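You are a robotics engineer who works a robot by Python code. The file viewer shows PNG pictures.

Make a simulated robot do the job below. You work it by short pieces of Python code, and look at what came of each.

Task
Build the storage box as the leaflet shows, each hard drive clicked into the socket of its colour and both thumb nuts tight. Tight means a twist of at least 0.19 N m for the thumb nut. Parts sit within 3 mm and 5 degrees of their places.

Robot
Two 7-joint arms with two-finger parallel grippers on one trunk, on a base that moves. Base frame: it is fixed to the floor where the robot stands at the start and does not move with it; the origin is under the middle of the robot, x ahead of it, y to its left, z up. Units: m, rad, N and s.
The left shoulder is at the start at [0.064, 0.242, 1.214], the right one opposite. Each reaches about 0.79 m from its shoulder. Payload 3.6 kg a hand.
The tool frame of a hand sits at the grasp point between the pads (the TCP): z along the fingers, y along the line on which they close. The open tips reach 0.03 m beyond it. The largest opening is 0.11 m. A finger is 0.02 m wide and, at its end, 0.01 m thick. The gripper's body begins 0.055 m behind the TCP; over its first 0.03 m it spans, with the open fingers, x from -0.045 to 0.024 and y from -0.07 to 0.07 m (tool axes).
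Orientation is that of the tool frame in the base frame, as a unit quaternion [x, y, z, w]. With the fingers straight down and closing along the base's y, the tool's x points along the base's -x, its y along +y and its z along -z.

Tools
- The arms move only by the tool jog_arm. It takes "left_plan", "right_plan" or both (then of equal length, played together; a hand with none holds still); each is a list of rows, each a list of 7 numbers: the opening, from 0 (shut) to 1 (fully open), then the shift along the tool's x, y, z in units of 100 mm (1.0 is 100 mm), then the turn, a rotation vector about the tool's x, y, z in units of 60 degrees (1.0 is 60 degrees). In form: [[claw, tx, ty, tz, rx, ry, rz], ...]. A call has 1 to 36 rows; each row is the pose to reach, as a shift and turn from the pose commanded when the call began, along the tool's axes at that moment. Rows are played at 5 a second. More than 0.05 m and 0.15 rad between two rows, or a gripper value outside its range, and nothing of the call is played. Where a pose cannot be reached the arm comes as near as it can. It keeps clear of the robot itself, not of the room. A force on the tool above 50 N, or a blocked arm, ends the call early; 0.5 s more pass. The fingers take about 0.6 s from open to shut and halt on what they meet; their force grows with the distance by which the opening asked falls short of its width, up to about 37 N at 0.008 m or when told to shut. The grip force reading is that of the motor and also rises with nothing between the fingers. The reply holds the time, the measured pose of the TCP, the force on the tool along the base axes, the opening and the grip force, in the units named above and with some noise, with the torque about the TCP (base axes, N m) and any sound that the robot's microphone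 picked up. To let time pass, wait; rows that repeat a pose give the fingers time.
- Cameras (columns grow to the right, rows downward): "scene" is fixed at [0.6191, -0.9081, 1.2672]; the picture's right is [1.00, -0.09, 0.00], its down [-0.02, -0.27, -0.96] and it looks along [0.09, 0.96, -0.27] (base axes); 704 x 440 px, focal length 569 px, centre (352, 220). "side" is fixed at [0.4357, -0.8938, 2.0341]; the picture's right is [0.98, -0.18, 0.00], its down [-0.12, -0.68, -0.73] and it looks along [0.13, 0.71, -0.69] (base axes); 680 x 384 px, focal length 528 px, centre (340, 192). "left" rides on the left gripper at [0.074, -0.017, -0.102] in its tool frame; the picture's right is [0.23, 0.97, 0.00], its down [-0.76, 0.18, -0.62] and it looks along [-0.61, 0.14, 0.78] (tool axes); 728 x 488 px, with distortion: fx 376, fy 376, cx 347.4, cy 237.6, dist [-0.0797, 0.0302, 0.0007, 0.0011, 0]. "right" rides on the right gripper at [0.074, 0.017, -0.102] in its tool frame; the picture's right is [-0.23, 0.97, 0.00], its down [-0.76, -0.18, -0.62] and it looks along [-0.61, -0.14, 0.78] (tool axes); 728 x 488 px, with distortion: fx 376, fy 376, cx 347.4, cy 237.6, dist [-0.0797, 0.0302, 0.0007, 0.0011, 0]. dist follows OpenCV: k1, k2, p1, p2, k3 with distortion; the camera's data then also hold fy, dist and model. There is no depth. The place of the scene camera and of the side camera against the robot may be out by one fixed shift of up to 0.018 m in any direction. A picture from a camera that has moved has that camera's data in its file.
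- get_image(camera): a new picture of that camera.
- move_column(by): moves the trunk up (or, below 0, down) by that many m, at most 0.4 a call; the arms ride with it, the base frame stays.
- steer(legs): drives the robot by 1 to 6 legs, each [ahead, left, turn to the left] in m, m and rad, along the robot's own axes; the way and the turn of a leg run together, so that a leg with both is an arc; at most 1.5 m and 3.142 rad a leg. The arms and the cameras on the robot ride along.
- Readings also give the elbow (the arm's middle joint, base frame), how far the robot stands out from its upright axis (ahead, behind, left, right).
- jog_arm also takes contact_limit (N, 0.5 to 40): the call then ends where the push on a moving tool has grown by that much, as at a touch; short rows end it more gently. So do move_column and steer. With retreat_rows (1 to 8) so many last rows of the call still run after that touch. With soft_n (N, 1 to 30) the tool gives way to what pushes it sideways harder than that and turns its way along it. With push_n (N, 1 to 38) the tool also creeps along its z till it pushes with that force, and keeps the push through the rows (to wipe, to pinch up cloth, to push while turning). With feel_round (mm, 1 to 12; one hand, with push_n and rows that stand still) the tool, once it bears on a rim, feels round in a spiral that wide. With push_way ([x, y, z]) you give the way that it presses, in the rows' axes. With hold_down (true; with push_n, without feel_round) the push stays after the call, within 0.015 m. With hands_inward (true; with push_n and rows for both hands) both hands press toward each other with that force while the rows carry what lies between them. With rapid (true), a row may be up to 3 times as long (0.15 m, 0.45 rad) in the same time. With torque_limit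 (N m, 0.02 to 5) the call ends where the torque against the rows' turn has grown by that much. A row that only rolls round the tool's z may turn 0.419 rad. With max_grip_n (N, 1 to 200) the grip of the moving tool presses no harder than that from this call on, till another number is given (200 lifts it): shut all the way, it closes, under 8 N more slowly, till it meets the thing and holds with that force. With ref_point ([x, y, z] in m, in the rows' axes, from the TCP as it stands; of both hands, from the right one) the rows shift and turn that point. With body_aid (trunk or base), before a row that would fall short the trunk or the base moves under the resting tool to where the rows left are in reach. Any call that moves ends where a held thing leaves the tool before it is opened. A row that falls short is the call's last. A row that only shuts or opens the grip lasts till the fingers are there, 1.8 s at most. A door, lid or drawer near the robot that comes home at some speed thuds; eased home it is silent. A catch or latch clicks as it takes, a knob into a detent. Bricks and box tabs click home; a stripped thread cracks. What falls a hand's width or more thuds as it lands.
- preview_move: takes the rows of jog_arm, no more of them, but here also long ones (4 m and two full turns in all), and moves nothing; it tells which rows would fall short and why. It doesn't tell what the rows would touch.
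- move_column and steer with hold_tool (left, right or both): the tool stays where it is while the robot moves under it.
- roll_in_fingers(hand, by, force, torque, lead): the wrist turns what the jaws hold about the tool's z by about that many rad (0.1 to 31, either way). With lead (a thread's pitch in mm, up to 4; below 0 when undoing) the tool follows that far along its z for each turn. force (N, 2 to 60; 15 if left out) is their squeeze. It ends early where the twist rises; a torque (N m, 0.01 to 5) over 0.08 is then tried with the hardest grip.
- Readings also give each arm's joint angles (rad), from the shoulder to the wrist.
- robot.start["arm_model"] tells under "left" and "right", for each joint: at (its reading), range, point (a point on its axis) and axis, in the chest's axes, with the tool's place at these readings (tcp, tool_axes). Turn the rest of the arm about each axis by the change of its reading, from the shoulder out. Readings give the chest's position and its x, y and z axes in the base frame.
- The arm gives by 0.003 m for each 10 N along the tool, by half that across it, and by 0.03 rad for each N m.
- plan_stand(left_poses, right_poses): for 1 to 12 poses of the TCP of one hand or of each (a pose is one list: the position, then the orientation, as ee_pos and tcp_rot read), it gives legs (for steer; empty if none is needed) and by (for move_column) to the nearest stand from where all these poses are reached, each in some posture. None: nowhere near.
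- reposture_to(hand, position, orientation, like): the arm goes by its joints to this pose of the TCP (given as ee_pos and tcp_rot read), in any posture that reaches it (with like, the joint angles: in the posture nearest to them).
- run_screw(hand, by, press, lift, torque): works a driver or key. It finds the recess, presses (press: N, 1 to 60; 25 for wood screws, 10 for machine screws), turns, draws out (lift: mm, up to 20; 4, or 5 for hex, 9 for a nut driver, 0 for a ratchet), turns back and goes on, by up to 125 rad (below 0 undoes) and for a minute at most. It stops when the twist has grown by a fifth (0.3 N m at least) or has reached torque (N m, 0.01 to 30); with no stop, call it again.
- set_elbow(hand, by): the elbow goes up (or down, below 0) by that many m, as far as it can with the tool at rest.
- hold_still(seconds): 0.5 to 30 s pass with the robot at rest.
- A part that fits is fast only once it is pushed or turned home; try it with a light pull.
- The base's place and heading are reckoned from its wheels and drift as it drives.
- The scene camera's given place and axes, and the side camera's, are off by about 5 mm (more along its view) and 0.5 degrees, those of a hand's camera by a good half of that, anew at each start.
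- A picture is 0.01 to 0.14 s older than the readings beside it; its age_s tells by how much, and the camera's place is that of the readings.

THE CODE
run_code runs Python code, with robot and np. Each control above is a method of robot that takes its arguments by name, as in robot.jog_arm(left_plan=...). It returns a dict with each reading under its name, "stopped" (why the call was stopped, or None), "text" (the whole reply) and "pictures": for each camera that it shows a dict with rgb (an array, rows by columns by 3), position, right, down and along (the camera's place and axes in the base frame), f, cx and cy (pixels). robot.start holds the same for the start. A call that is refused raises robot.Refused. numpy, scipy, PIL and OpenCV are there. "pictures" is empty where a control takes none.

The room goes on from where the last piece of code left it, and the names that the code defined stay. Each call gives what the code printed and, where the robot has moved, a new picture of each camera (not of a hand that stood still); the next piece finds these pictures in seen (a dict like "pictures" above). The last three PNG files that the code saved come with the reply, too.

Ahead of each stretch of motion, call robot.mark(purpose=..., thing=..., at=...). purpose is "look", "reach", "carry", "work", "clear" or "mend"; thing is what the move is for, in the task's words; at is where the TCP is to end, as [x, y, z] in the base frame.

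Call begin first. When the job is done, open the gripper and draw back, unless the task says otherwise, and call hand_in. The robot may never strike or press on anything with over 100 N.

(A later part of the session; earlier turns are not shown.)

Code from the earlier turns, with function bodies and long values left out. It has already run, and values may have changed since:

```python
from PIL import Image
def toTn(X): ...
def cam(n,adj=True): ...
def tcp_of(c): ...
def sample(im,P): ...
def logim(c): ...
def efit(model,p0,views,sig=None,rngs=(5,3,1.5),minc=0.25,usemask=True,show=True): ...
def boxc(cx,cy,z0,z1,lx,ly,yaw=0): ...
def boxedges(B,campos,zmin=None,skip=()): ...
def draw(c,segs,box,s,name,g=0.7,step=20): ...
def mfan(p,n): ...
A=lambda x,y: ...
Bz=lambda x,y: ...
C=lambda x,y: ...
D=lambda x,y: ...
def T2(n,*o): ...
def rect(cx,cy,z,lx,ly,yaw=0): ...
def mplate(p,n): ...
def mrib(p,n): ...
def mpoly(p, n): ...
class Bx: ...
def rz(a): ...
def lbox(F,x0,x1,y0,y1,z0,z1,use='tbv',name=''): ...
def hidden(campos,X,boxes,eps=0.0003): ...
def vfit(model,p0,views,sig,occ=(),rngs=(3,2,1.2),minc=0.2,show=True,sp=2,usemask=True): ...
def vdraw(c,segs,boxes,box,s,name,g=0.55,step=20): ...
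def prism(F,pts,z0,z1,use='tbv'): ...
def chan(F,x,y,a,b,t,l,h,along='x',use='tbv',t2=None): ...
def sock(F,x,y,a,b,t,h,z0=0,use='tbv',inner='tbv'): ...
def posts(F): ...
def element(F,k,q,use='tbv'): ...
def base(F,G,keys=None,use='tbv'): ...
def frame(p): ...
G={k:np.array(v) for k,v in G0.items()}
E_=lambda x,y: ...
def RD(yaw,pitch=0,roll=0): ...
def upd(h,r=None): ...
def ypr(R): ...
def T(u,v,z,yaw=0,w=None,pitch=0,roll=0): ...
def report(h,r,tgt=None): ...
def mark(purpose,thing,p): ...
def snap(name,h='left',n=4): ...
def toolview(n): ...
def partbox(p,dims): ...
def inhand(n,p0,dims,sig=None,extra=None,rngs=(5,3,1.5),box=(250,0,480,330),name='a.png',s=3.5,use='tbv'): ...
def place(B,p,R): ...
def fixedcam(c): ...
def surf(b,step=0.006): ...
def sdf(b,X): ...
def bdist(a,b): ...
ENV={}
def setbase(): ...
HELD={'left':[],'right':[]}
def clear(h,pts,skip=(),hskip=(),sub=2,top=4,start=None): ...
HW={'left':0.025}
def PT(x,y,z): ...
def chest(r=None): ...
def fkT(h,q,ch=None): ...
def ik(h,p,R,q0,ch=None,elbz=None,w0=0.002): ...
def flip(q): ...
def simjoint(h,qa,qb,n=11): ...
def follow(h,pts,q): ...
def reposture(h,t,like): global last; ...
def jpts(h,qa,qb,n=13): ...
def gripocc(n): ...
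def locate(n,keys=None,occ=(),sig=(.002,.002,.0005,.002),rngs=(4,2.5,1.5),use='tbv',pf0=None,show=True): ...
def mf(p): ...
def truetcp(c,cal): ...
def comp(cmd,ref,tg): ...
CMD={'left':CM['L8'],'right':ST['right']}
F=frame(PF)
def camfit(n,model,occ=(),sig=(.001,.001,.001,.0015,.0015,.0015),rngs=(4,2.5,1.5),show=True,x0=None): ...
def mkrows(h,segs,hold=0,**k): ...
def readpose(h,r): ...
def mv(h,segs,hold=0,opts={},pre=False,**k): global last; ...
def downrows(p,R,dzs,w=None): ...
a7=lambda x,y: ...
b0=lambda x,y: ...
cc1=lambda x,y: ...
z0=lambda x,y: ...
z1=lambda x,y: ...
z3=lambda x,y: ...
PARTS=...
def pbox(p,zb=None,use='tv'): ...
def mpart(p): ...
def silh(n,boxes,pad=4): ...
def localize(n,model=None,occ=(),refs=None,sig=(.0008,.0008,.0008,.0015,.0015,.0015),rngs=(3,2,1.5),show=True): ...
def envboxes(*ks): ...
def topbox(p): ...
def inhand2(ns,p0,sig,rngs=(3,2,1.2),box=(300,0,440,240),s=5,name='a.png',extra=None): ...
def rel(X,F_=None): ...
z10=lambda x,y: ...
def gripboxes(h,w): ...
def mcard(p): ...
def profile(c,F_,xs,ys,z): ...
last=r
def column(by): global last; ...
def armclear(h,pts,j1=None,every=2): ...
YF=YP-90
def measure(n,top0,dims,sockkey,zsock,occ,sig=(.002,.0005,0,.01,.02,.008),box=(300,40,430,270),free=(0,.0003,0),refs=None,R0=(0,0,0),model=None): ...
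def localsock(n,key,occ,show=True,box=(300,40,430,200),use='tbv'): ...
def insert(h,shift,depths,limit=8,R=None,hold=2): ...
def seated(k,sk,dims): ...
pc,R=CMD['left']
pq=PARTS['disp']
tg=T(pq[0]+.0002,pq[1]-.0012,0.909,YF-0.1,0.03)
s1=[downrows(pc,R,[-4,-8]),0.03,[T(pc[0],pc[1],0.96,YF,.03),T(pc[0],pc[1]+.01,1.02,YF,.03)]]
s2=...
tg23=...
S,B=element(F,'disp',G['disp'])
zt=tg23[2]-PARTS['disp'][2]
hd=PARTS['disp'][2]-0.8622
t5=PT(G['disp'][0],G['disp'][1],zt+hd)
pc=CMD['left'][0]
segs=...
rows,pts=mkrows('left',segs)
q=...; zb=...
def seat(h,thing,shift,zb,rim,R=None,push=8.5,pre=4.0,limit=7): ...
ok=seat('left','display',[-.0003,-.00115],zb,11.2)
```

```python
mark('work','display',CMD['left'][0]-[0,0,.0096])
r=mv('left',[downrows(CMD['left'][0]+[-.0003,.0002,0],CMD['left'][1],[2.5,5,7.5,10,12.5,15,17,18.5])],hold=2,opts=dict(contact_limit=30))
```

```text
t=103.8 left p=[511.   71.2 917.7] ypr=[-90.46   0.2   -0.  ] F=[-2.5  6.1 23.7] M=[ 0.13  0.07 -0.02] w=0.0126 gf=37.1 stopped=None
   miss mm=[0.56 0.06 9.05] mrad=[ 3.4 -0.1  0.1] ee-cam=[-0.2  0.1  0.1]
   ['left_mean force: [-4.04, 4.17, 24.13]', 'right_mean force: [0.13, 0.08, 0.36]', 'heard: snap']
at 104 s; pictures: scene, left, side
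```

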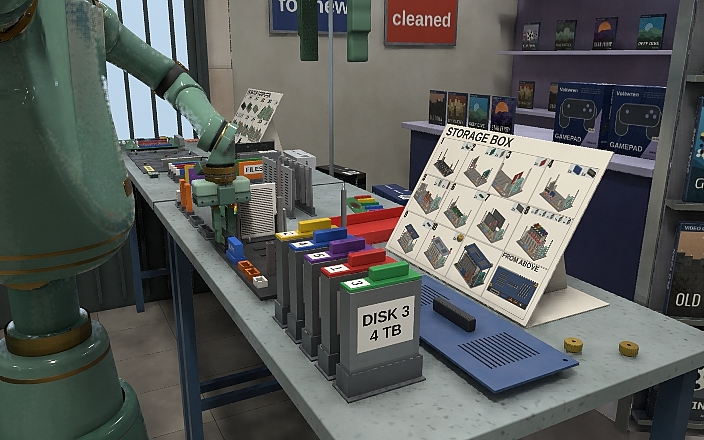

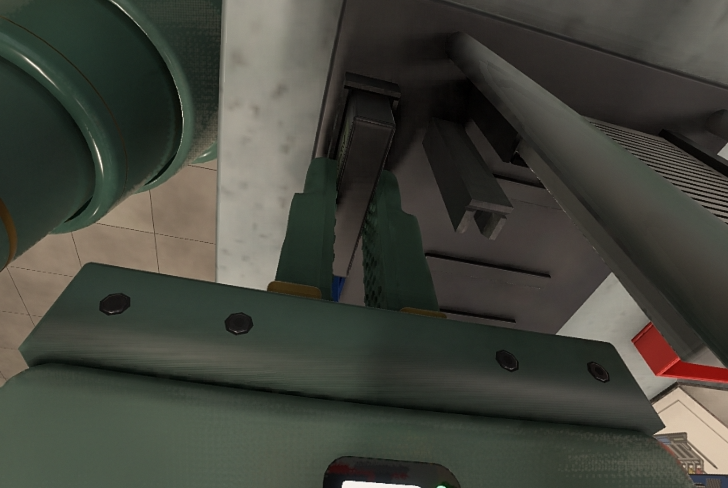

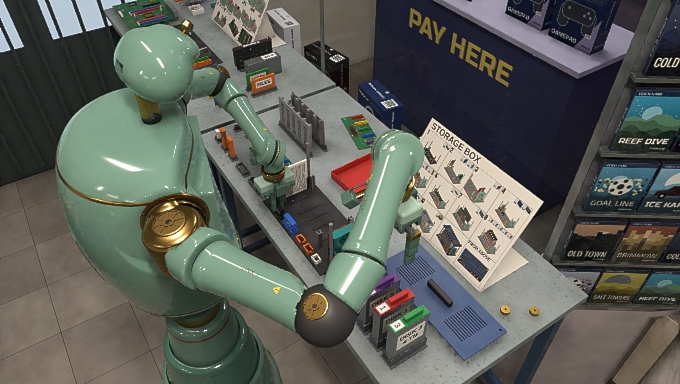

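```python
seated('disp','disp',(.014,.070,.0355));HELD['left']=[];HW['left']=0
def gpose(top,yaw,pitch,dep=0.010,back=0.020,w=None):
    R=RD(yaw,pitch);return (np.array(top)-[0,0,dep]-back*R.apply([0,0,1]),R,w)
topw=PT(G['white'][0],G['white'][1],.0396)
for th in(-15,-20,-25):
    g_=gpose(topw,YF,th);print(th,g_[0],end=' ');clear('left',[(g_[0],g_[1],.024/.11)],start=(g_[0]+[0,0,.12],g_[1],.024/.11),sub=8,skip=('s_white','plate'))
pq=PARTS['white'];TH=-22;tg=gpose([pq[0],pq[1]-.0005,pq[2]-.0005],YF,TH,w=.026)
pc,R=CMD['left']
s1=[downrows(pc,R,[-4.5,-9]),0.024,[T(pc[0],pc[1],0.96,YF,.024),T(pc[0]-.002,pc[1],1.04,YF,.024)]]
s2=[[T(.505,.085,1.10,YF,.026),T(.505,.20,1.11,YF,.026,-6),(tg[0]+[0,-.03,.13],tg[1],.026),(tg[0]+[0,0,.07],tg[1],.026),(tg[0]+[0,0,.03],tg[1],.026)],([tg],dict(vmax=0.012,ease=1))]
rows,pts=mkrows('left',s1+s2);armclear('left',pts,1.1);clear('left',pts[3:],start=pts[2]);mv('left',s1+s2,pre=True)
```

```text
-15 [ 0.5093 -0.1525  0.919 ] clearance: [(('sidebox', 'posts'), np.float64(5.2), 0), (('finger', 's_wf'), np.float64(10.4), 0), (('mount', 'fan'), np.float64(13.9), 0), (('finger', 'fan'), np.float64(14.5), 0)]
-20 [ 0.5093 -0.1508  0.9185] clearance: [(('finger', 's_wf'), np.float64(6.8), 0), (('sidebox', 'posts'), np.float64(12.7), 0), (('finger', 'fan'), np.float64(14.5), 0), (('tip', 's_fan'), np.float64(16.1), 0)]
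-25 [ 0.5093 -0.1492  0.9178] clearance: [(('finger', 's_wf'), np.float64(3.1), 0), (('finger', 'fan'), np.float64(14.5), 0), (('tip', 'posts'), np.float64(15.8), 0), (('tip', 's_fan'), np.float64(16.1), 0)]
arm clearance 26 ('posts', 0) end q [ 1.56  1.6  -2.57  1.09  2.86 -1.03 -2.11] elbow [0.352 0.446 1.312]
clearance: [(('tip', 'disp'), np.float64(4.4), 0), (('tip', 'white'), np.float64(5.9), 26), (('finger', 's_wf'), np.float64(7.0), 0), (('finger', 'white'), np.float64(8.2), 26)]
30 left hand would fall short: row 13 (row 13: joint 4 at its end (1 is at the shoulder); short by 0.012 m and 0.017 rad; another posture of the arm reaches the last pose; with body_aid the robot looks for a place from which the rows are in reach)
at 104 s; pictures: scene, side
```

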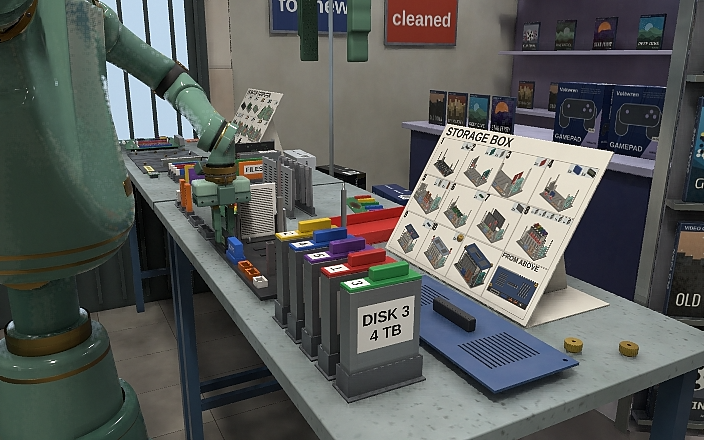

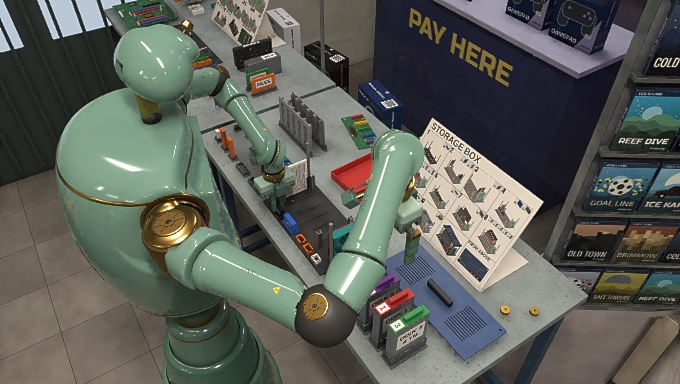

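```python
TH=-18;tg=gpose([pq[0],pq[1]-.0005,pq[2]-.0005],YF,TH,w=.026)
s2=[[T(.52,.085,1.10,YF,.026),T(.54,.20,1.115,YF,.026,-4),(tg[0]+[0.005,-.04,.13],tg[1],.026),(tg[0]+[0,0,.07],tg[1],.026),(tg[0]+[0,0,.03],tg[1],.026)],([tg],dict(vmax=0.012,ease=1))]
rows,pts=mkrows('left',s1+s2);armclear('left',pts,1.1)
if clear('left',pts[3:],start=pts[2])>0.004 and mv('left',s1+s2,pre=True):
    mark('clear','display',[pc[0],pc[1],1.04]);mv('left',s1)
    mark('reach','white stick',tg[0]);mv('left',s2+[0.0],hold=1);snap('L25');print(last['left_joint angles'],toTn(last['left_elbow']))
    t25=localize('L25')
```

```text
arm clearance 26 ('posts', 0) end q [-0.08  1.5  -0.89  0.97  2.86 -1.11 -2.1 ] elbow [0.358 0.442 1.292]
clearance: [(('tip', 'disp'), np.float64(4.4), 0), (('tip', 'white'), np.float64(6.2), 26), (('finger', 's_wf'), np.float64(7.0), 0), (('finger', 'white'), np.float64(8.3), 26)]
30 every row is in reach
t=106.3 left p=[ 510.1   71.  1041.1] ypr=[-90.37   0.13   0.09] F=[-0.4 -0.1  0.4] M=[-0.02  0.03 -0.01] w=0.024 gf=0.0 stopped=None
   miss mm=[ 1.7  -0.13  1.11] mrad=[2.2 1.6 1.7] ee-cam=[-0.3  0.5 -1.4]
t=112.6 left p=[511.5 523.2 911.3] ypr=[-90.51 -17.88   0.11] F=[-0.1  0.5 -0.4] M=[-0.02  0.02 -0.01] w=0.0106 gf=36.9 stopped=None
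   miss mm=[-0.7   0.33  0.92] mrad=[ 2.   1.9 -1.3] ee-cam=[-0.  -0.3 -0.7]
   ['left_mean force: [-0.18, 0.2, 0.35]', 'right_mean force: [-0.2, -0.36, -0.12]']
[0.0, 0.702, 1.011, 0.986, 1.438, -2.297, -1.564] [0.3289 0.3565 1.113 ]
L25 adj [ 0.34  0.03 -0.65  0.05  0.88 -0.81] matches [5, 11, 17] edges None
  true tcp [511.84 523.85 911.62] [-90.44 -17.88   0.12] true-cmd [-0.35  0.94  1.26] [ 2.1  2.1 -0.1]
at 113 s; pictures: scene, left, side
```

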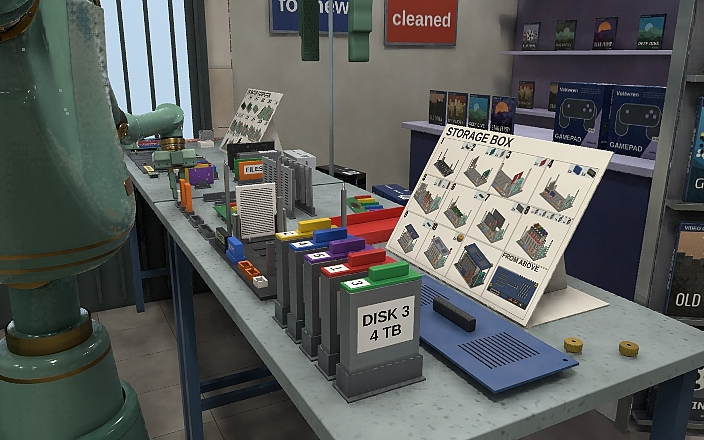

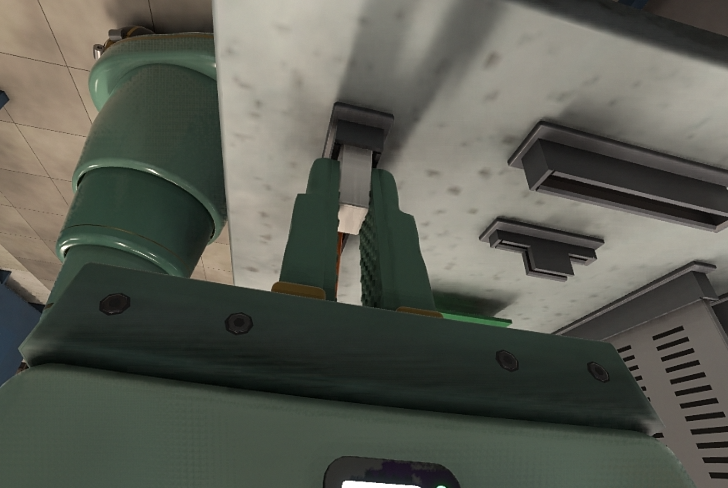

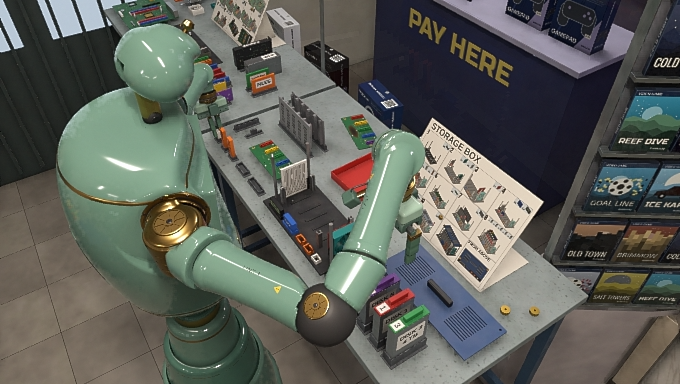

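```python
def swivel(h,p,R,ch=None,n=24,keys=None):
    ch=ch or chest();q=np.array(last[h+'_joint angles']);S=fkT(h,q,ch)[2][1];Wr=p-0.19*R.apply([0,0,1]);d=np.linalg.norm(Wr-S);a=(Wr-S)/d
    t=(0.3134**2-0.2895**2+d*d)/(2*d);r=np.sqrt(max(0,0.3134**2-t*t));e1=np.array([0,0,1.])-a*a[2];e1/=np.linalg.norm(e1);e2=np.cross(e1,a)*(1 if h=='left' else -1)
    for th in np.radians(np.arange(0,200,20)):
        E=S+a*t+r*(np.cos(th)*e1+np.sin(th)*e2);X=np.r_[np.linspace(S,E,15),np.linspace(E,Wr,20)]
        best=min((sdf(b,X).min()-0.05,k) for k,L in ENV.items() for b in L)
        print(int(np.degrees(th)),E.round(3),round(best[0]*1e3),best[1],end=' | ')
    print()
del ENV['white'];HW['left']=0.012
Rg=t25[1];topT=Rg.inv().apply(np.array(PARTS['white'][:3])-t25[0]);print(topT)
R0=(0,np.radians(17.9),0);HELD['left']=[topbox(list(topT)+list(R0)+[.018,.012,.0396])];HELD['left'][0].name='held'
Rw=RD(YF,TH);t6=topw-Rw.apply(topT*[1,0,1]);print(t6)
swivel('left',t6,Rw)
pc=CMD['left'][0]
segs=[([(pc+[0,0,.018],Rw,None)],dict(vmax=0.012,ease=1)),[(pc+[0,0,.09],Rw,None),(pc+[.02,-.08,.19],Rw,None),([.55,.15,1.125],Rw,None),([.53,-.05,1.12],Rw,None),(t6+[0,.015,.13],Rw,None)]]
rows,pts=mkrows('left',segs);clear('left',pts,skip=('table',));mv('left',segs,pre=True)
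```

```text
[-0.0033  0.0004  0.0113]
[ 0.5093 -0.151   0.9194]
0 [ 0.489 -0.071  1.388] 67 posts | 20 [ 0.536 -0.013  1.377] 67 posts | 40 [0.567 0.049 1.346] 67 posts | 59 [0.577 0.107 1.299] 67 posts | 80 [0.566 0.155 1.24 ] 67 posts | 100 [0.535 0.185 1.178] 59 posts | 119 [0.488 0.196 1.12 ] 29 posts | 140 [0.43  0.185 1.072] 43 posts | 160 [0.368 0.153 1.041] 67 posts | 180 [0.31  0.105 1.03 ] 67 posts | 
clearance: [(('held', 'posts'), np.float64(25.5), 17), (('held', 'orA'), np.float64(33.6), 5), (('body', 'orA'), np.float64(55.8), 0)]
26 every row is in reach
at 113 s; pictures: scene, side
```

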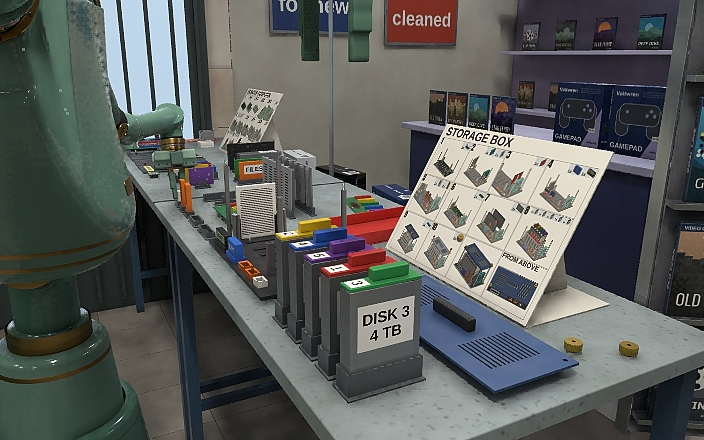

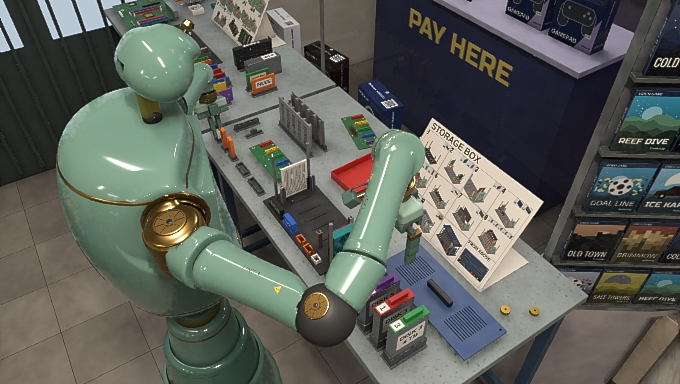

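```python
segs=[([(pc+[0,0,.018],Rw,None)],dict(vmax=0.012,ease=1)),[(pc+[0,0,.09],Rw,None),(pc+[.02,-.08,.19],Rw,None),([.55,.15,1.125],Rw,None),([.53,-.03,1.12],Rw,None),(t6+[0,.02,.13],Rw,None),(t6+[0,.003,.045],Rw,None)],([(t6+[0,0,.0185],Rw,None)],dict(vmax=0.012,ease=1))]
rows,pts=mkrows('left',segs)
if clear('left',pts,skip=('table',))>0.004 and mv('left',segs,pre=True):
    mark('carry','white stick',t6);mv('left',segs,hold=1);print(last['left_joint angles'],toTn(last['left_elbow']))
    tt,ih,hb,dxy,zb=measure('L26',list(topT),[.0177,.0117,.0396],'white',.0115,envboxes('fan','filter','red','bat','disp'),box=(300,70,410,260),R0=R0,sig=(.002,.0005,0,.01,.02,.005))
    q=localsock('L26','white',hb,box=(300,70,410,200));print(np.round((q[:2]-G['white'][:2])*1e3,2))
```

```text
clearance: [(('held', 's_white'), np.float64(7.1), 31), (('sidebox', 'posts'), np.float64(10.2), 31), (('finger', 's_wf'), np.float64(15.2), 31), (('tip', 'posts'), np.float64(18.1), 31)]
32 every row is in reach
t=119.6 left p=[ 510.5 -152.3  938.5] ypr=[-90.41 -17.9    0.16] F=[-0.3  0.4 -0.3] M=[-0.03 -0.01  0.02] w=0.0106 gf=37.0 stopped=None
   miss mm=[ 1.24 -1.35  0.54] mrad=[1.8 2.7 0.2] ee-cam=[-1.8  0.1 -0.2]
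[0.525, 0.339, -1.031, 1.873, 1.229, -1.81, 0.365] [0.438  0.184  1.0778]
L26 adj [-0.61 -2.2  -1.84 -0.73  1.2   0.46] matches [5, 8] edges (656, np.float64(0.41))
  true tcp [ 509.46 -149.81  937.79] [-90.39 -17.92   0.09] true-cmd [ 0.18  1.19 -0.14] [1.3 1.5 1. ]
fit [ -3.73  -1.29  11.34 -64.38 305.65 -27.22  17.7   12.91  39.6 ] 
  sd [ 0.06  0.42  0.   11.07  2.47 11.05  0.    0.12  0.  ] n 66 mad px 0.26
bottom centre [ -71.53 -125.48   18.55] ends [ -71.87 -116.64   18.48] [ -71.2  -134.32   18.62] top [ -73.82 -125.24   58.08]
socket [ -72.69 -126.04] => shift [-1.16 -0.56] axes mrad [-38. 999.  -8.] [  58.   -6. -998.]
fit [ -72.76 -126.12    6.32    9.25    3.25   11.36] 
  sd [0.03 0.06 0.   0.   0.   0.  ] n 161 mad px 0.62
[-0.07 -0.09]
at 120 s; pictures: scene, left, side, a.png, b.png
```

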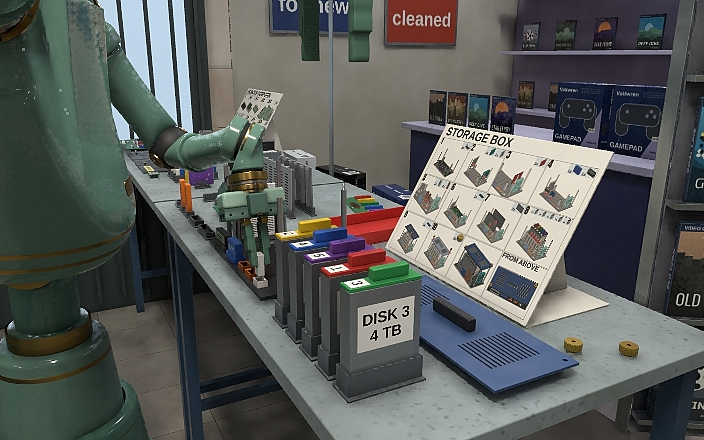

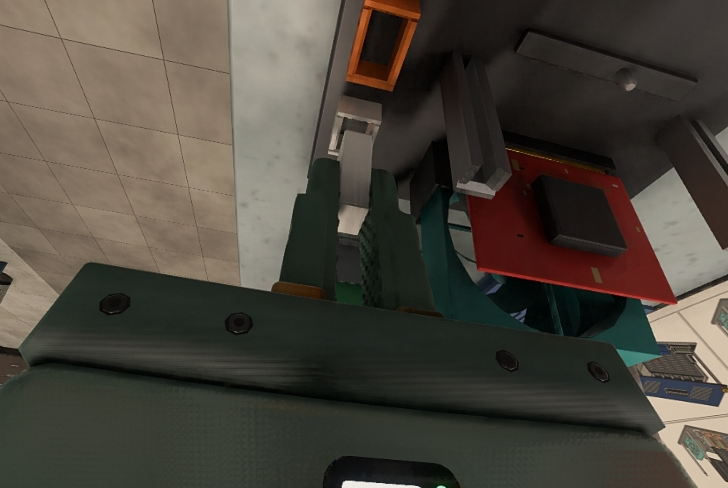

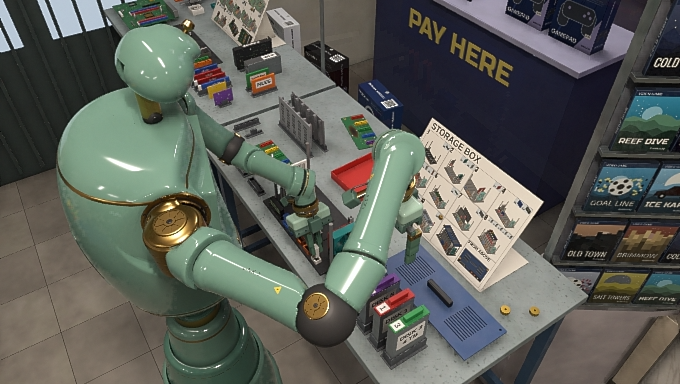

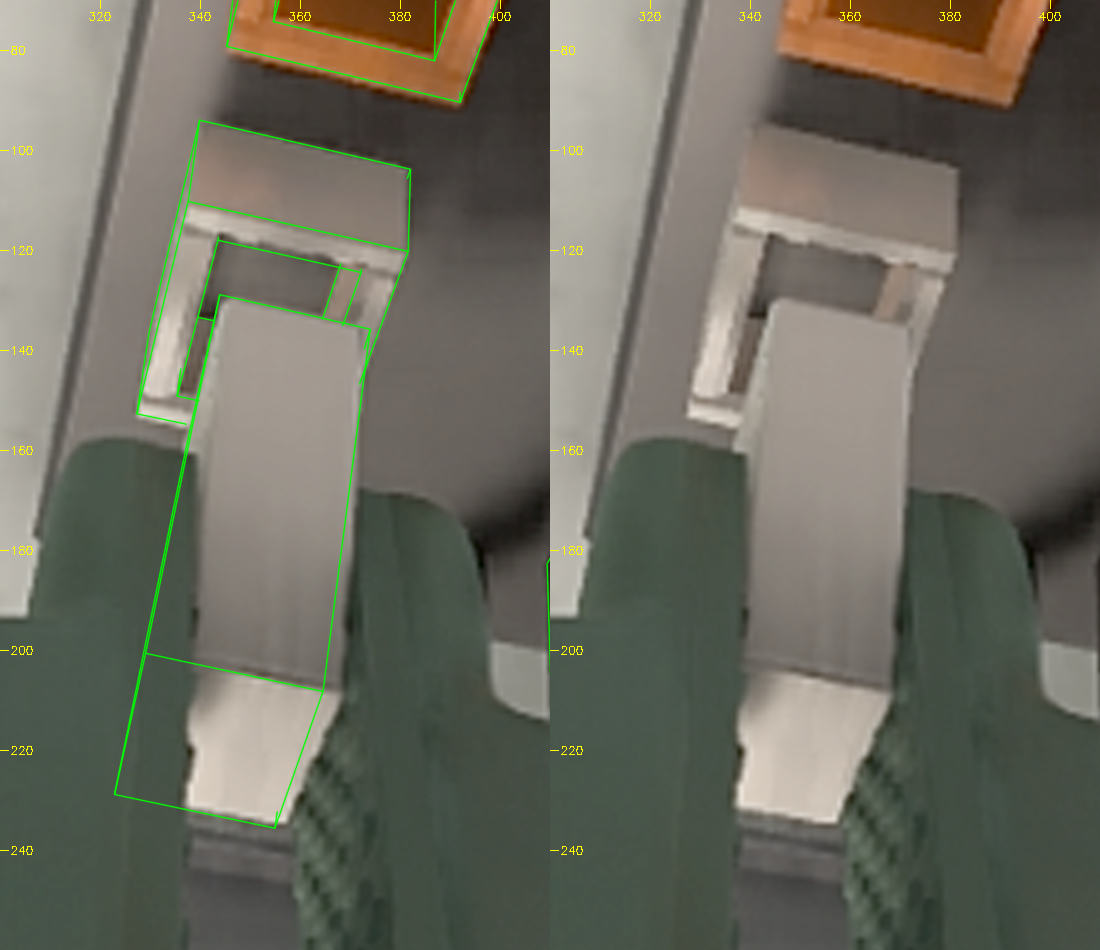

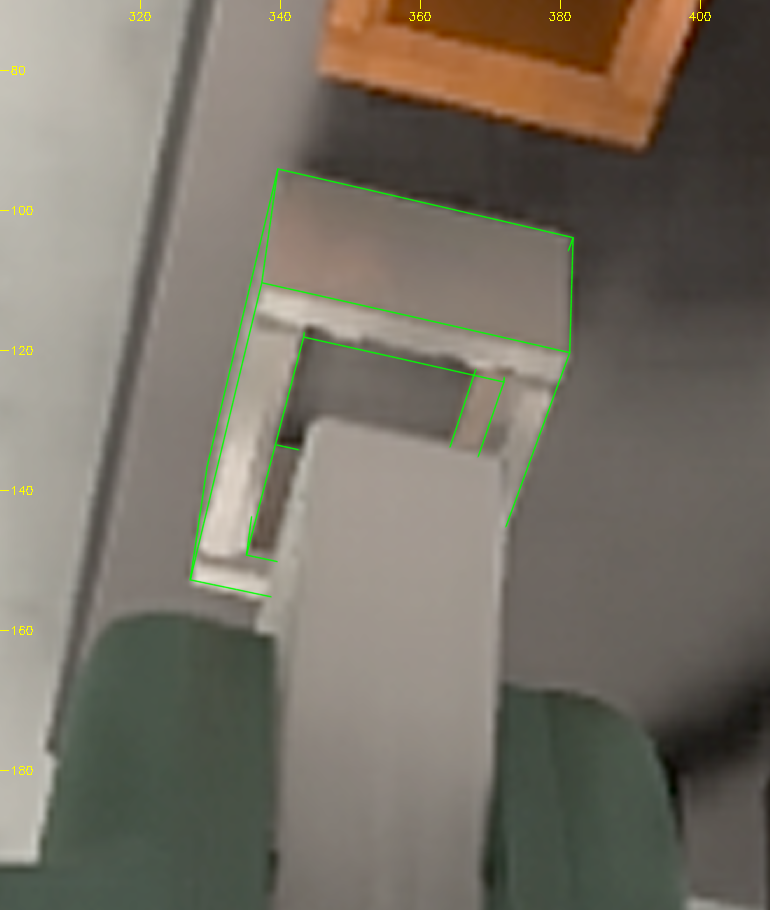

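```python
ih=inhand2(['L26'],list(topT)+list(R0)+[.0177,.0118,.0396],[.002,.0005,0,0,.02,0,0,0,0],box=(310,110,400,250),s=7)
hb=place([topbox(ih)],*tt);bc=rel(hb[0].pt((0,0,1)));print(bc,rel(hb[0].pt((0,0,-1))),q[:2]*1e3-bc[:2])
```

```text
fit [ -3.76   0.53  11.34   0.   307.64   0.    17.7   11.8   39.6 ] 
  sd [0.05 0.05 0.   0.   2.33 0.   0.   0.   0.  ] n 61 mad px 0.29
[ -72.06 -125.48   18.49] [ -72.   -125.27   58.09] [-0.6987 -0.6443]
at 120 s; pictures: a.png
```

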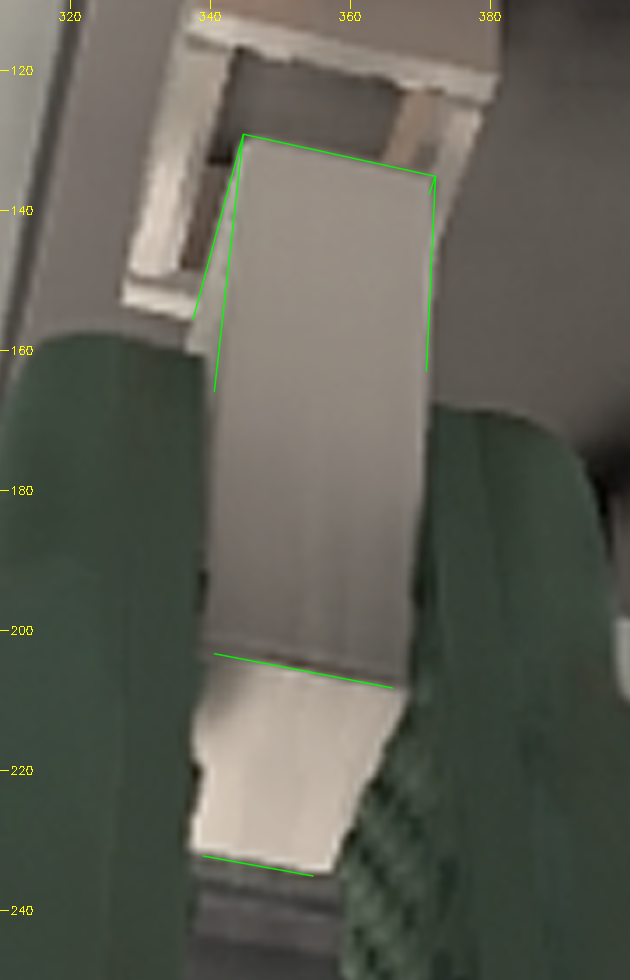

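```python
ok=seat('left','white stick',[-.0007,-.00062],18.5,11.3,limit=14,push=7.5,pre=3.0);print(ok)
```

```text
t=121.3 left p=[ 509.  -152.7  926.4] ypr=[-90.49 -18.3    0.02] F=[ 0.9 -2.8  3.2] M=[-0.16 -0.02  0.02] w=0.0106 gf=37.5 stopped=None
   miss mm=[ 0.4 -1.1  4. ] mrad=[-5.2  0.3 -0.3] ee-cam=[-0.8  0.4 -1.4]
went down 12.7 mm
t=122.7 left p=[ 509.3 -153.3  918.4] ypr=[-90.61 -18.38  -0.11] F=[ 0.5 -2.3 14. ] M=[-0.14  0.01 -0.02] w=0.0106 gf=37.1 stopped=None
   miss mm=[ 0.76 -1.7   6.49] mrad=[-6.7 -1.8 -1.7] ee-cam=[-1.6 -1.1 -0.9]
   ['left_mean force: [0.97, -0.22, 14.04]', 'right_mean force: [0.09, 0.11, -0.08]', 'heard: snap']
True
at 123 s; pictures: scene, left, side
```

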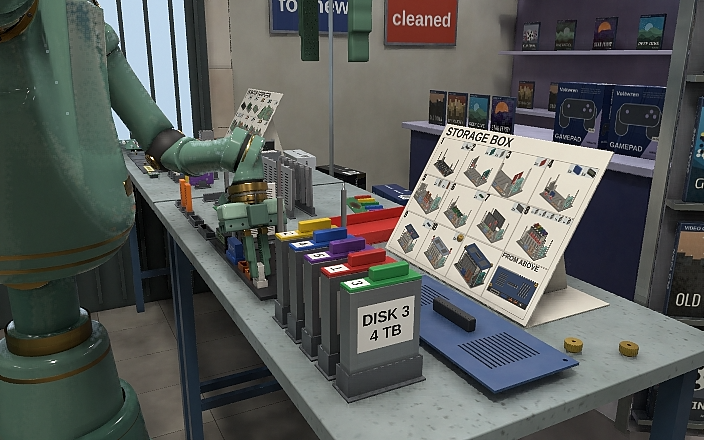

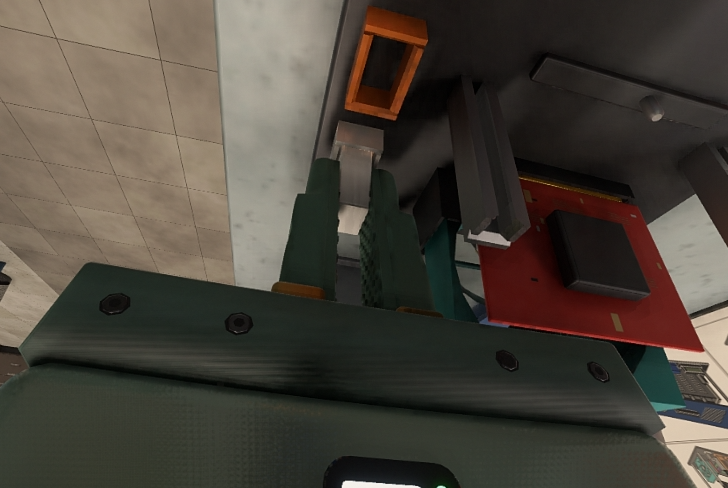

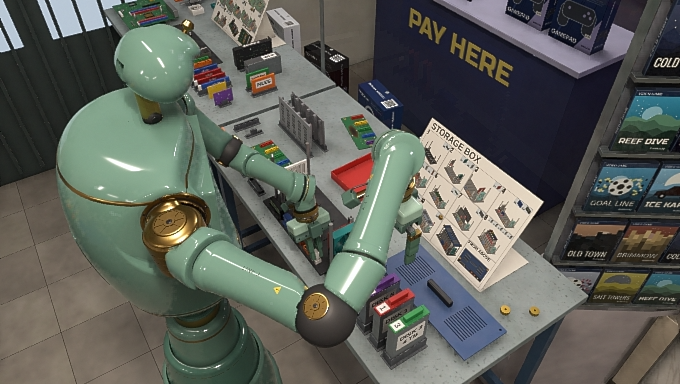

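```python
seated('white','white',(.012,.018,.04));HELD['left']=[];HW['left']=0
pc,R=CMD['left'];pq=PARTS['orB'];tg=T(pq[0]+.0002,pq[1]-.001,0.944,YF,0.026)
s1=[downrows(pc,R,[-3,-6]),0.022,[(pc+[0,.004,.04],R,.022),(pc+[0,.025,.11],R,.024)]]
s2=[[T(.53,-.02,1.105,YF,.026,-10),T(.545,.18,1.115,YF,.026,-3),T(tg[0][0]+.005,tg[0][1]-.03,1.08,YF,.026),T(*tg[0][:2],1.02,YF,.026),T(*tg[0][:2],.985,YF,.026)],([tg],dict(vmax=0.015,ease=1))]
rows,pts=mkrows('left',s1+s2)
if clear('left',pts[3:],start=pts[2])>0.003 and mv('left',s1+s2,pre=True):
    mark('clear','white stick',pc+[0,.025,.11]);mv('left',s1)
    mark('reach','orange stick',tg[0]);mv('left',s2+[0.0],hold=1);snap('L27');print(last['left_joint angles'],toTn(last['left_elbow']))
    t27=localize('L27')
```

```text
clearance: [(('tip', 'white'), np.float64(4.3), 1), (('finger', 'orB'), np.float64(7.1), 26), (('tip', 'orB'), np.float64(7.1), 24), (('finger', 's_wf'), np.float64(9.6), 0)]
30 every row is in reach
t=125.1 left p=[ 507.2 -127.9 1022.8] ypr=[-90.4  -17.98   0.06] F=[-0.3 -0.2  0.3] M=[-0.02  0.02  0.01] w=0.0238 gf=0.0 stopped=None
   miss mm=[-1.34 -1.31  0.82] mrad=[0.3 0.9 1. ] ee-cam=[ 2.1 -0.   0. ]
t=130.6 left p=[510.5 395.2 943.7] ypr=[-90.46   0.08   0.16] F=[-0.1 -0.3  0. ] M=[0.01 0.01 0.01] w=0.0111 gf=36.7 stopped=None
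   miss mm=[-0.95 -1.25 -0.25] mrad=[1.5 2.8 0.3] ee-cam=[-0.1  0.7  0.2]
   ['left_mean force: [0.52, -0.17, 0.22]', 'right_mean force: [0.14, 0.29, -0.24]']
[0.445, 1.754, -1.318, 1.873, 1.651, -0.759, -0.916] [0.345  0.446  1.3683]
L27 adj [ 1.45 -0.65 -1.31 -0.45  1.72 -0.4 ] matches [10, 24, 4, 11, 19] edges None
  true tcp [511.82 396.84 944.4 ] [-90.38   0.07   0.09] true-cmd [0.4  0.37 0.4 ] [1.3 1.6 1.7]
at 131 s; pictures: scene, left, side
```

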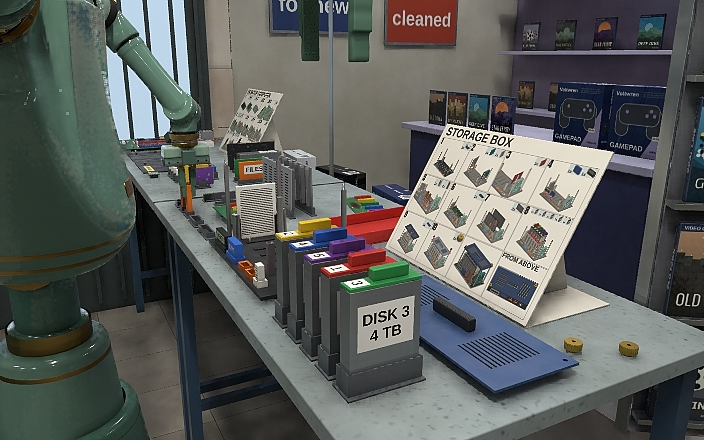

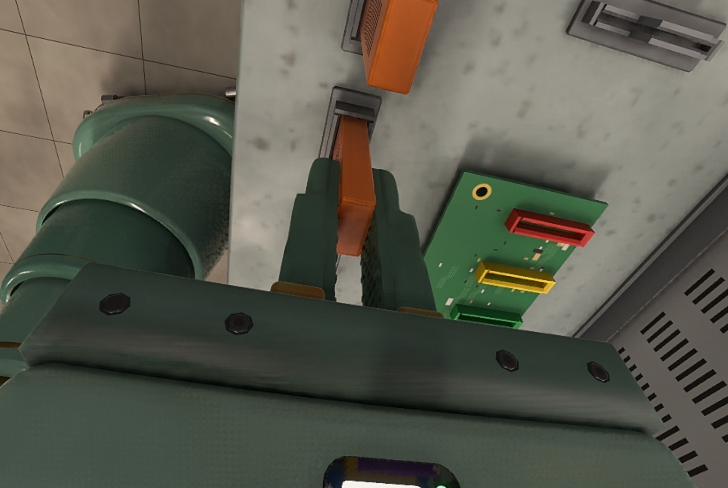

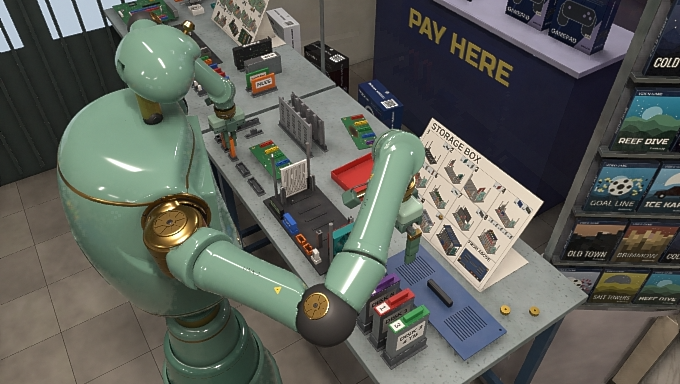

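```python
def carry_orange(part,sk,tgrasp,name):
    global tt,ih,hb,q,zb,shift
    del ENV[part];HW['left']=0.012;zt=tgrasp[0][2]-PARTS[part][2];hd=PARTS[part][2]-0.8622
    HELD['left']=[Bx([0,0,zt+hd/2],[.012,.006,hd/2],name='held')]
    t7=PT(G[sk][0],G[sk][1],zt+hd);pc=CMD['left'][0]
    segs=[([T(pc[0],pc[1],pc[2]+.018,YF)],dict(vmax=0.012,ease=1)),[T(pc[0],pc[1],1.02,YF),T(.525,.28,1.15,YF),T(.53,.08,1.155,YF),T(t7[0],t7[1]+.015,1.10,YF),T(t7[0],t7[1],1.04,YF),T(t7[0],t7[1],.995,YF)],([T(t7[0],t7[1]-.001,t7[2]+.0115+.007,YF)],dict(vmax=0.012,ease=1))]
    rows,pts=mkrows('left',segs)
    if clear('left',pts,skip=('table',))>0.004 and mv('left',segs,pre=True):
        mark('carry','orange stick',t7);mv('left',segs,hold=1);print(last['left_joint angles'],toTn(last['left_elbow']))
        tt,ih,hb,dxy,zb=measure(name,[0,0,zt],[.0236,.0116,hd],sk,.0115,envboxes('fan','filter','red','bat','disp','white','or1s'),box=(300,50,410,270),sig=(.002,.0005,0,.003,.02,0),free=(0,0,0))
        q=localsock(name,sk,hb,box=(300,50,410,180));shift=q[:2]-rel(hb[0].pt((0,0,1)))[:2]*1e-3;print('shift',shift*1e3)
carry_orange('orB','or1',t27,'L28')
```

```text
clearance: [(('held', 's_or1'), np.float64(7.4), 27), (('tip', 's_wf'), np.float64(13.4), 27), (('held', 's_or2'), np.float64(18.0), 27), (('held', 'plate'), np.float64(18.5), 27)]
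28 every row is in reach
t=137.5 left p=[ 510.8 -116.1  972.8] ypr=[-90.42  -0.02   0.17] F=[-0.2  0.5 -0.1] M=[ 0.02 -0.01  0.03] w=0.0111 gf=37.2 stopped=None
   miss mm=[ 1.25 -0.29  2.01] mrad=[-0.3  3.   0.9] ee-cam=[-0.1  0.8 -1.8]
[0.806, 0.36, -1.253, 1.901, 1.627, -2.204, 0.805] [0.5001 0.1738 1.1253]
L28 adj [ 0.38 -1.57 -0.32  1.25  0.39 -0.2 ] matches [10, 11] edges (574, np.float64(0.28))
  true tcp [ 510.86 -114.49  971.95] [-90.4    0.05   0.18] true-cmd [1.32 1.32 1.18] [0.9 3.1 1.3]
fit [ 0.25  0.62  0.47  4.55 -0.05  0.   23.6  11.6  81.72] 
  sd [0.05 0.07 0.   1.15 1.06 0.   0.   0.   0.  ] n 107 mad px 0.27
bottom centre [-71.41 -82.55  19.69] ends [-71.43 -70.75  19.7 ] [-71.4  -94.35  19.68] top [-70.79 -82.62 101.41]
socket [-72.73 -83.21] => shift [-1.32 -0.66] axes mrad [  -1. 1000.    1.] [   -8.     1. -1000.]
fit [-72.72 -83.19   6.43  12.42   3.02  11.07] 
  sd [0.04 0.05 0.   0.   0.   0.  ] n 137 mad px 0.36
shift [-1.3147 -0.64  ]
at 138 s; pictures: scene, left, side, a.png, b.png
```

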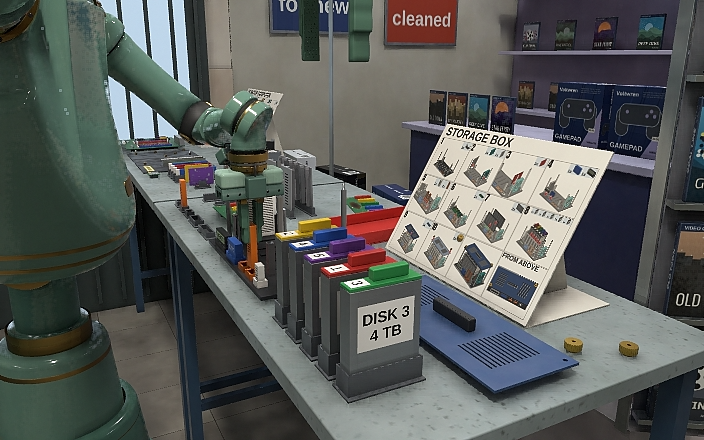

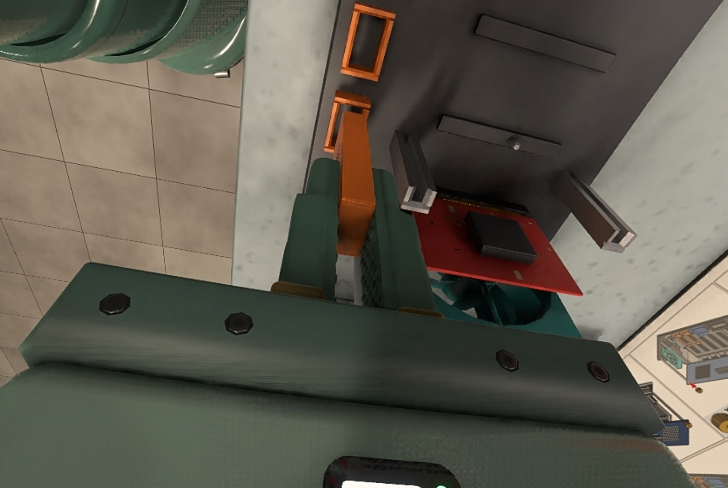

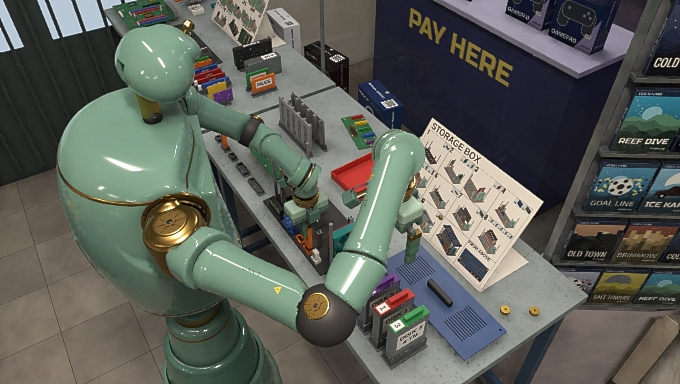

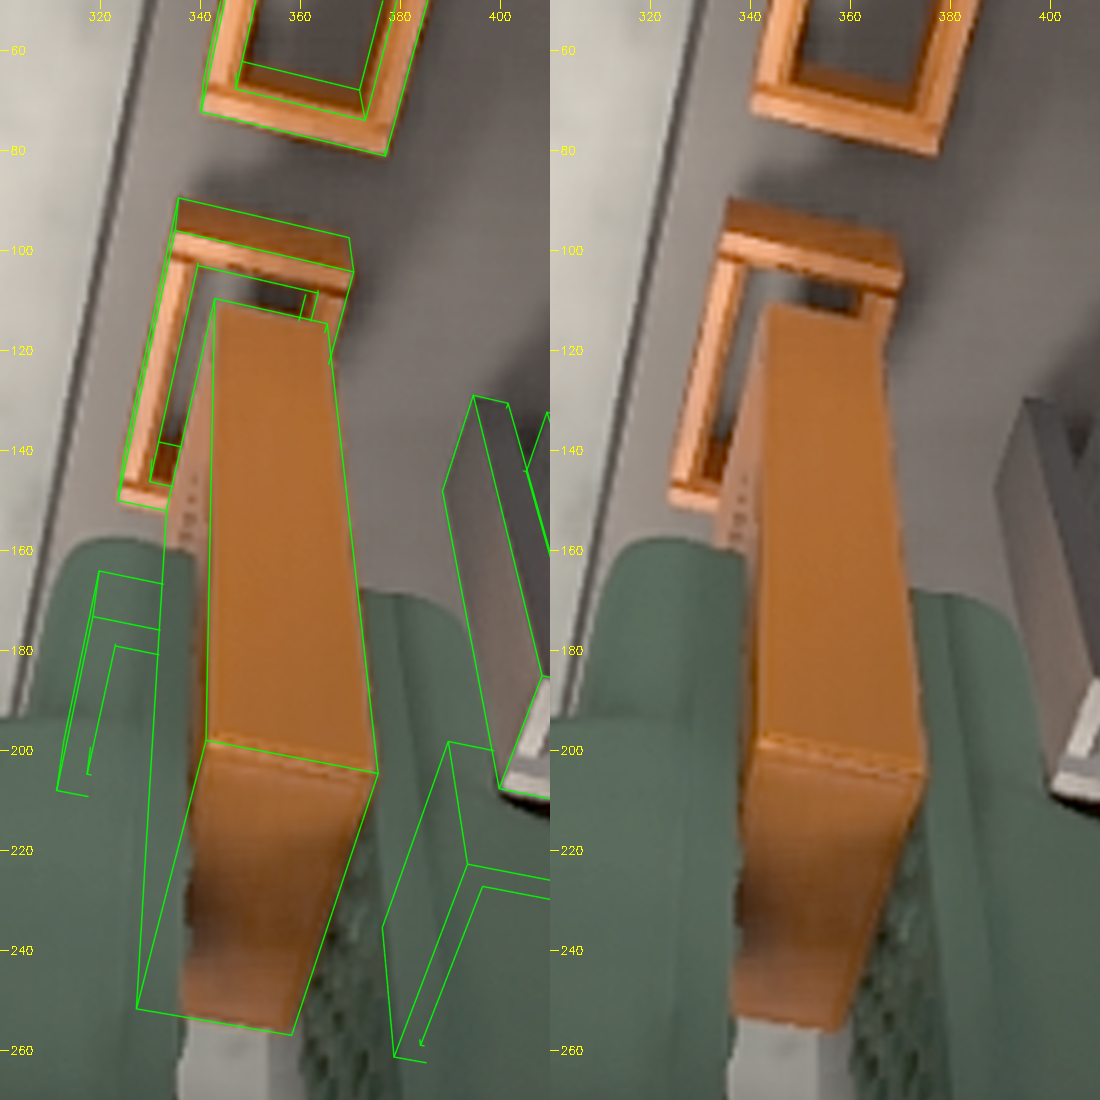

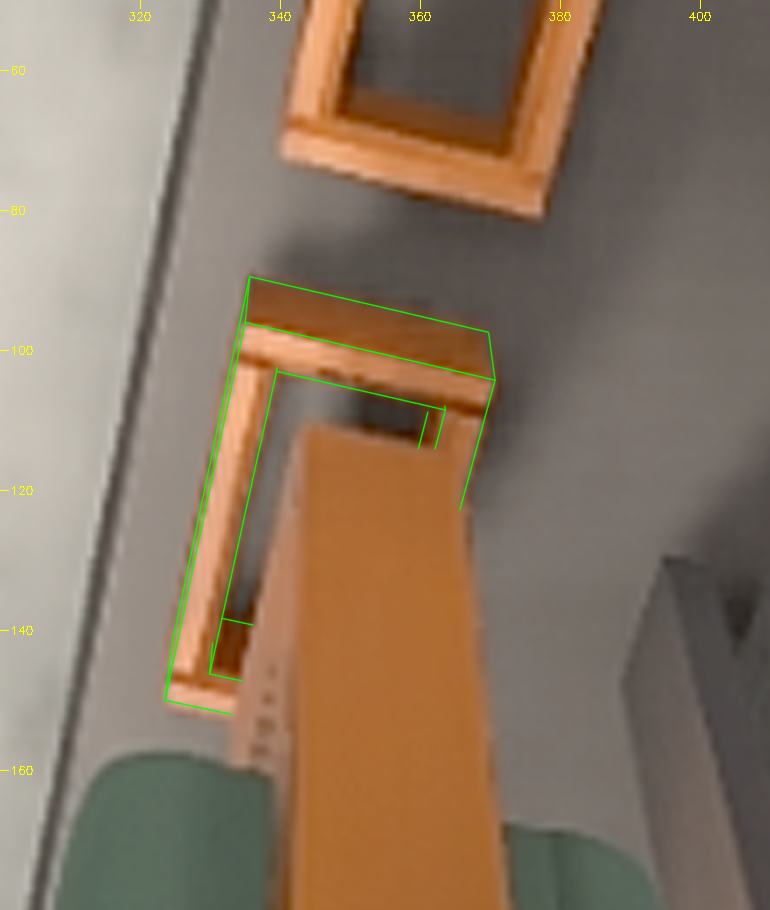

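```python
ok=seat('left','orange stick',shift,zb,11.3,limit=14,push=7.5,pre=3.0);print(ok,toTn(last['left_elbow']))
```

```text
t=139.4 left p=[ 509.1 -116.4  957.1] ypr=[-90.37  -0.08   0.02] F=[-0.  -0.5  6.1] M=[ 0.01 -0.11  0.  ] w=0.0111 gf=37.1 stopped=None
   miss mm=[0.86 0.03 3.02] mrad=[-1.4  0.4  1.8] ee-cam=[-1.  -0.4 -0.7]
went down 15.1 mm
t=140.9 left p=[ 508.9 -116.4  951.9] ypr=[-90.44  -0.    -0.13] F=[-0.7  2.2 17.9] M=[ 0.19  0.02 -0.02] w=0.0111 gf=36.7 stopped=None
   miss mm=[0.67 0.08 8.36] mrad=[-0.  -2.2  0.5] ee-cam=[-2.2  0.5 -0.5]
   ['left_mean force: [-1.16, 1.95, 17.5]', 'right_mean force: [0.11, -0.45, 0.01]', 'heard: snap']
True [0.4857 0.1722 1.1153]
at 141 s; pictures: scene, left, side
```

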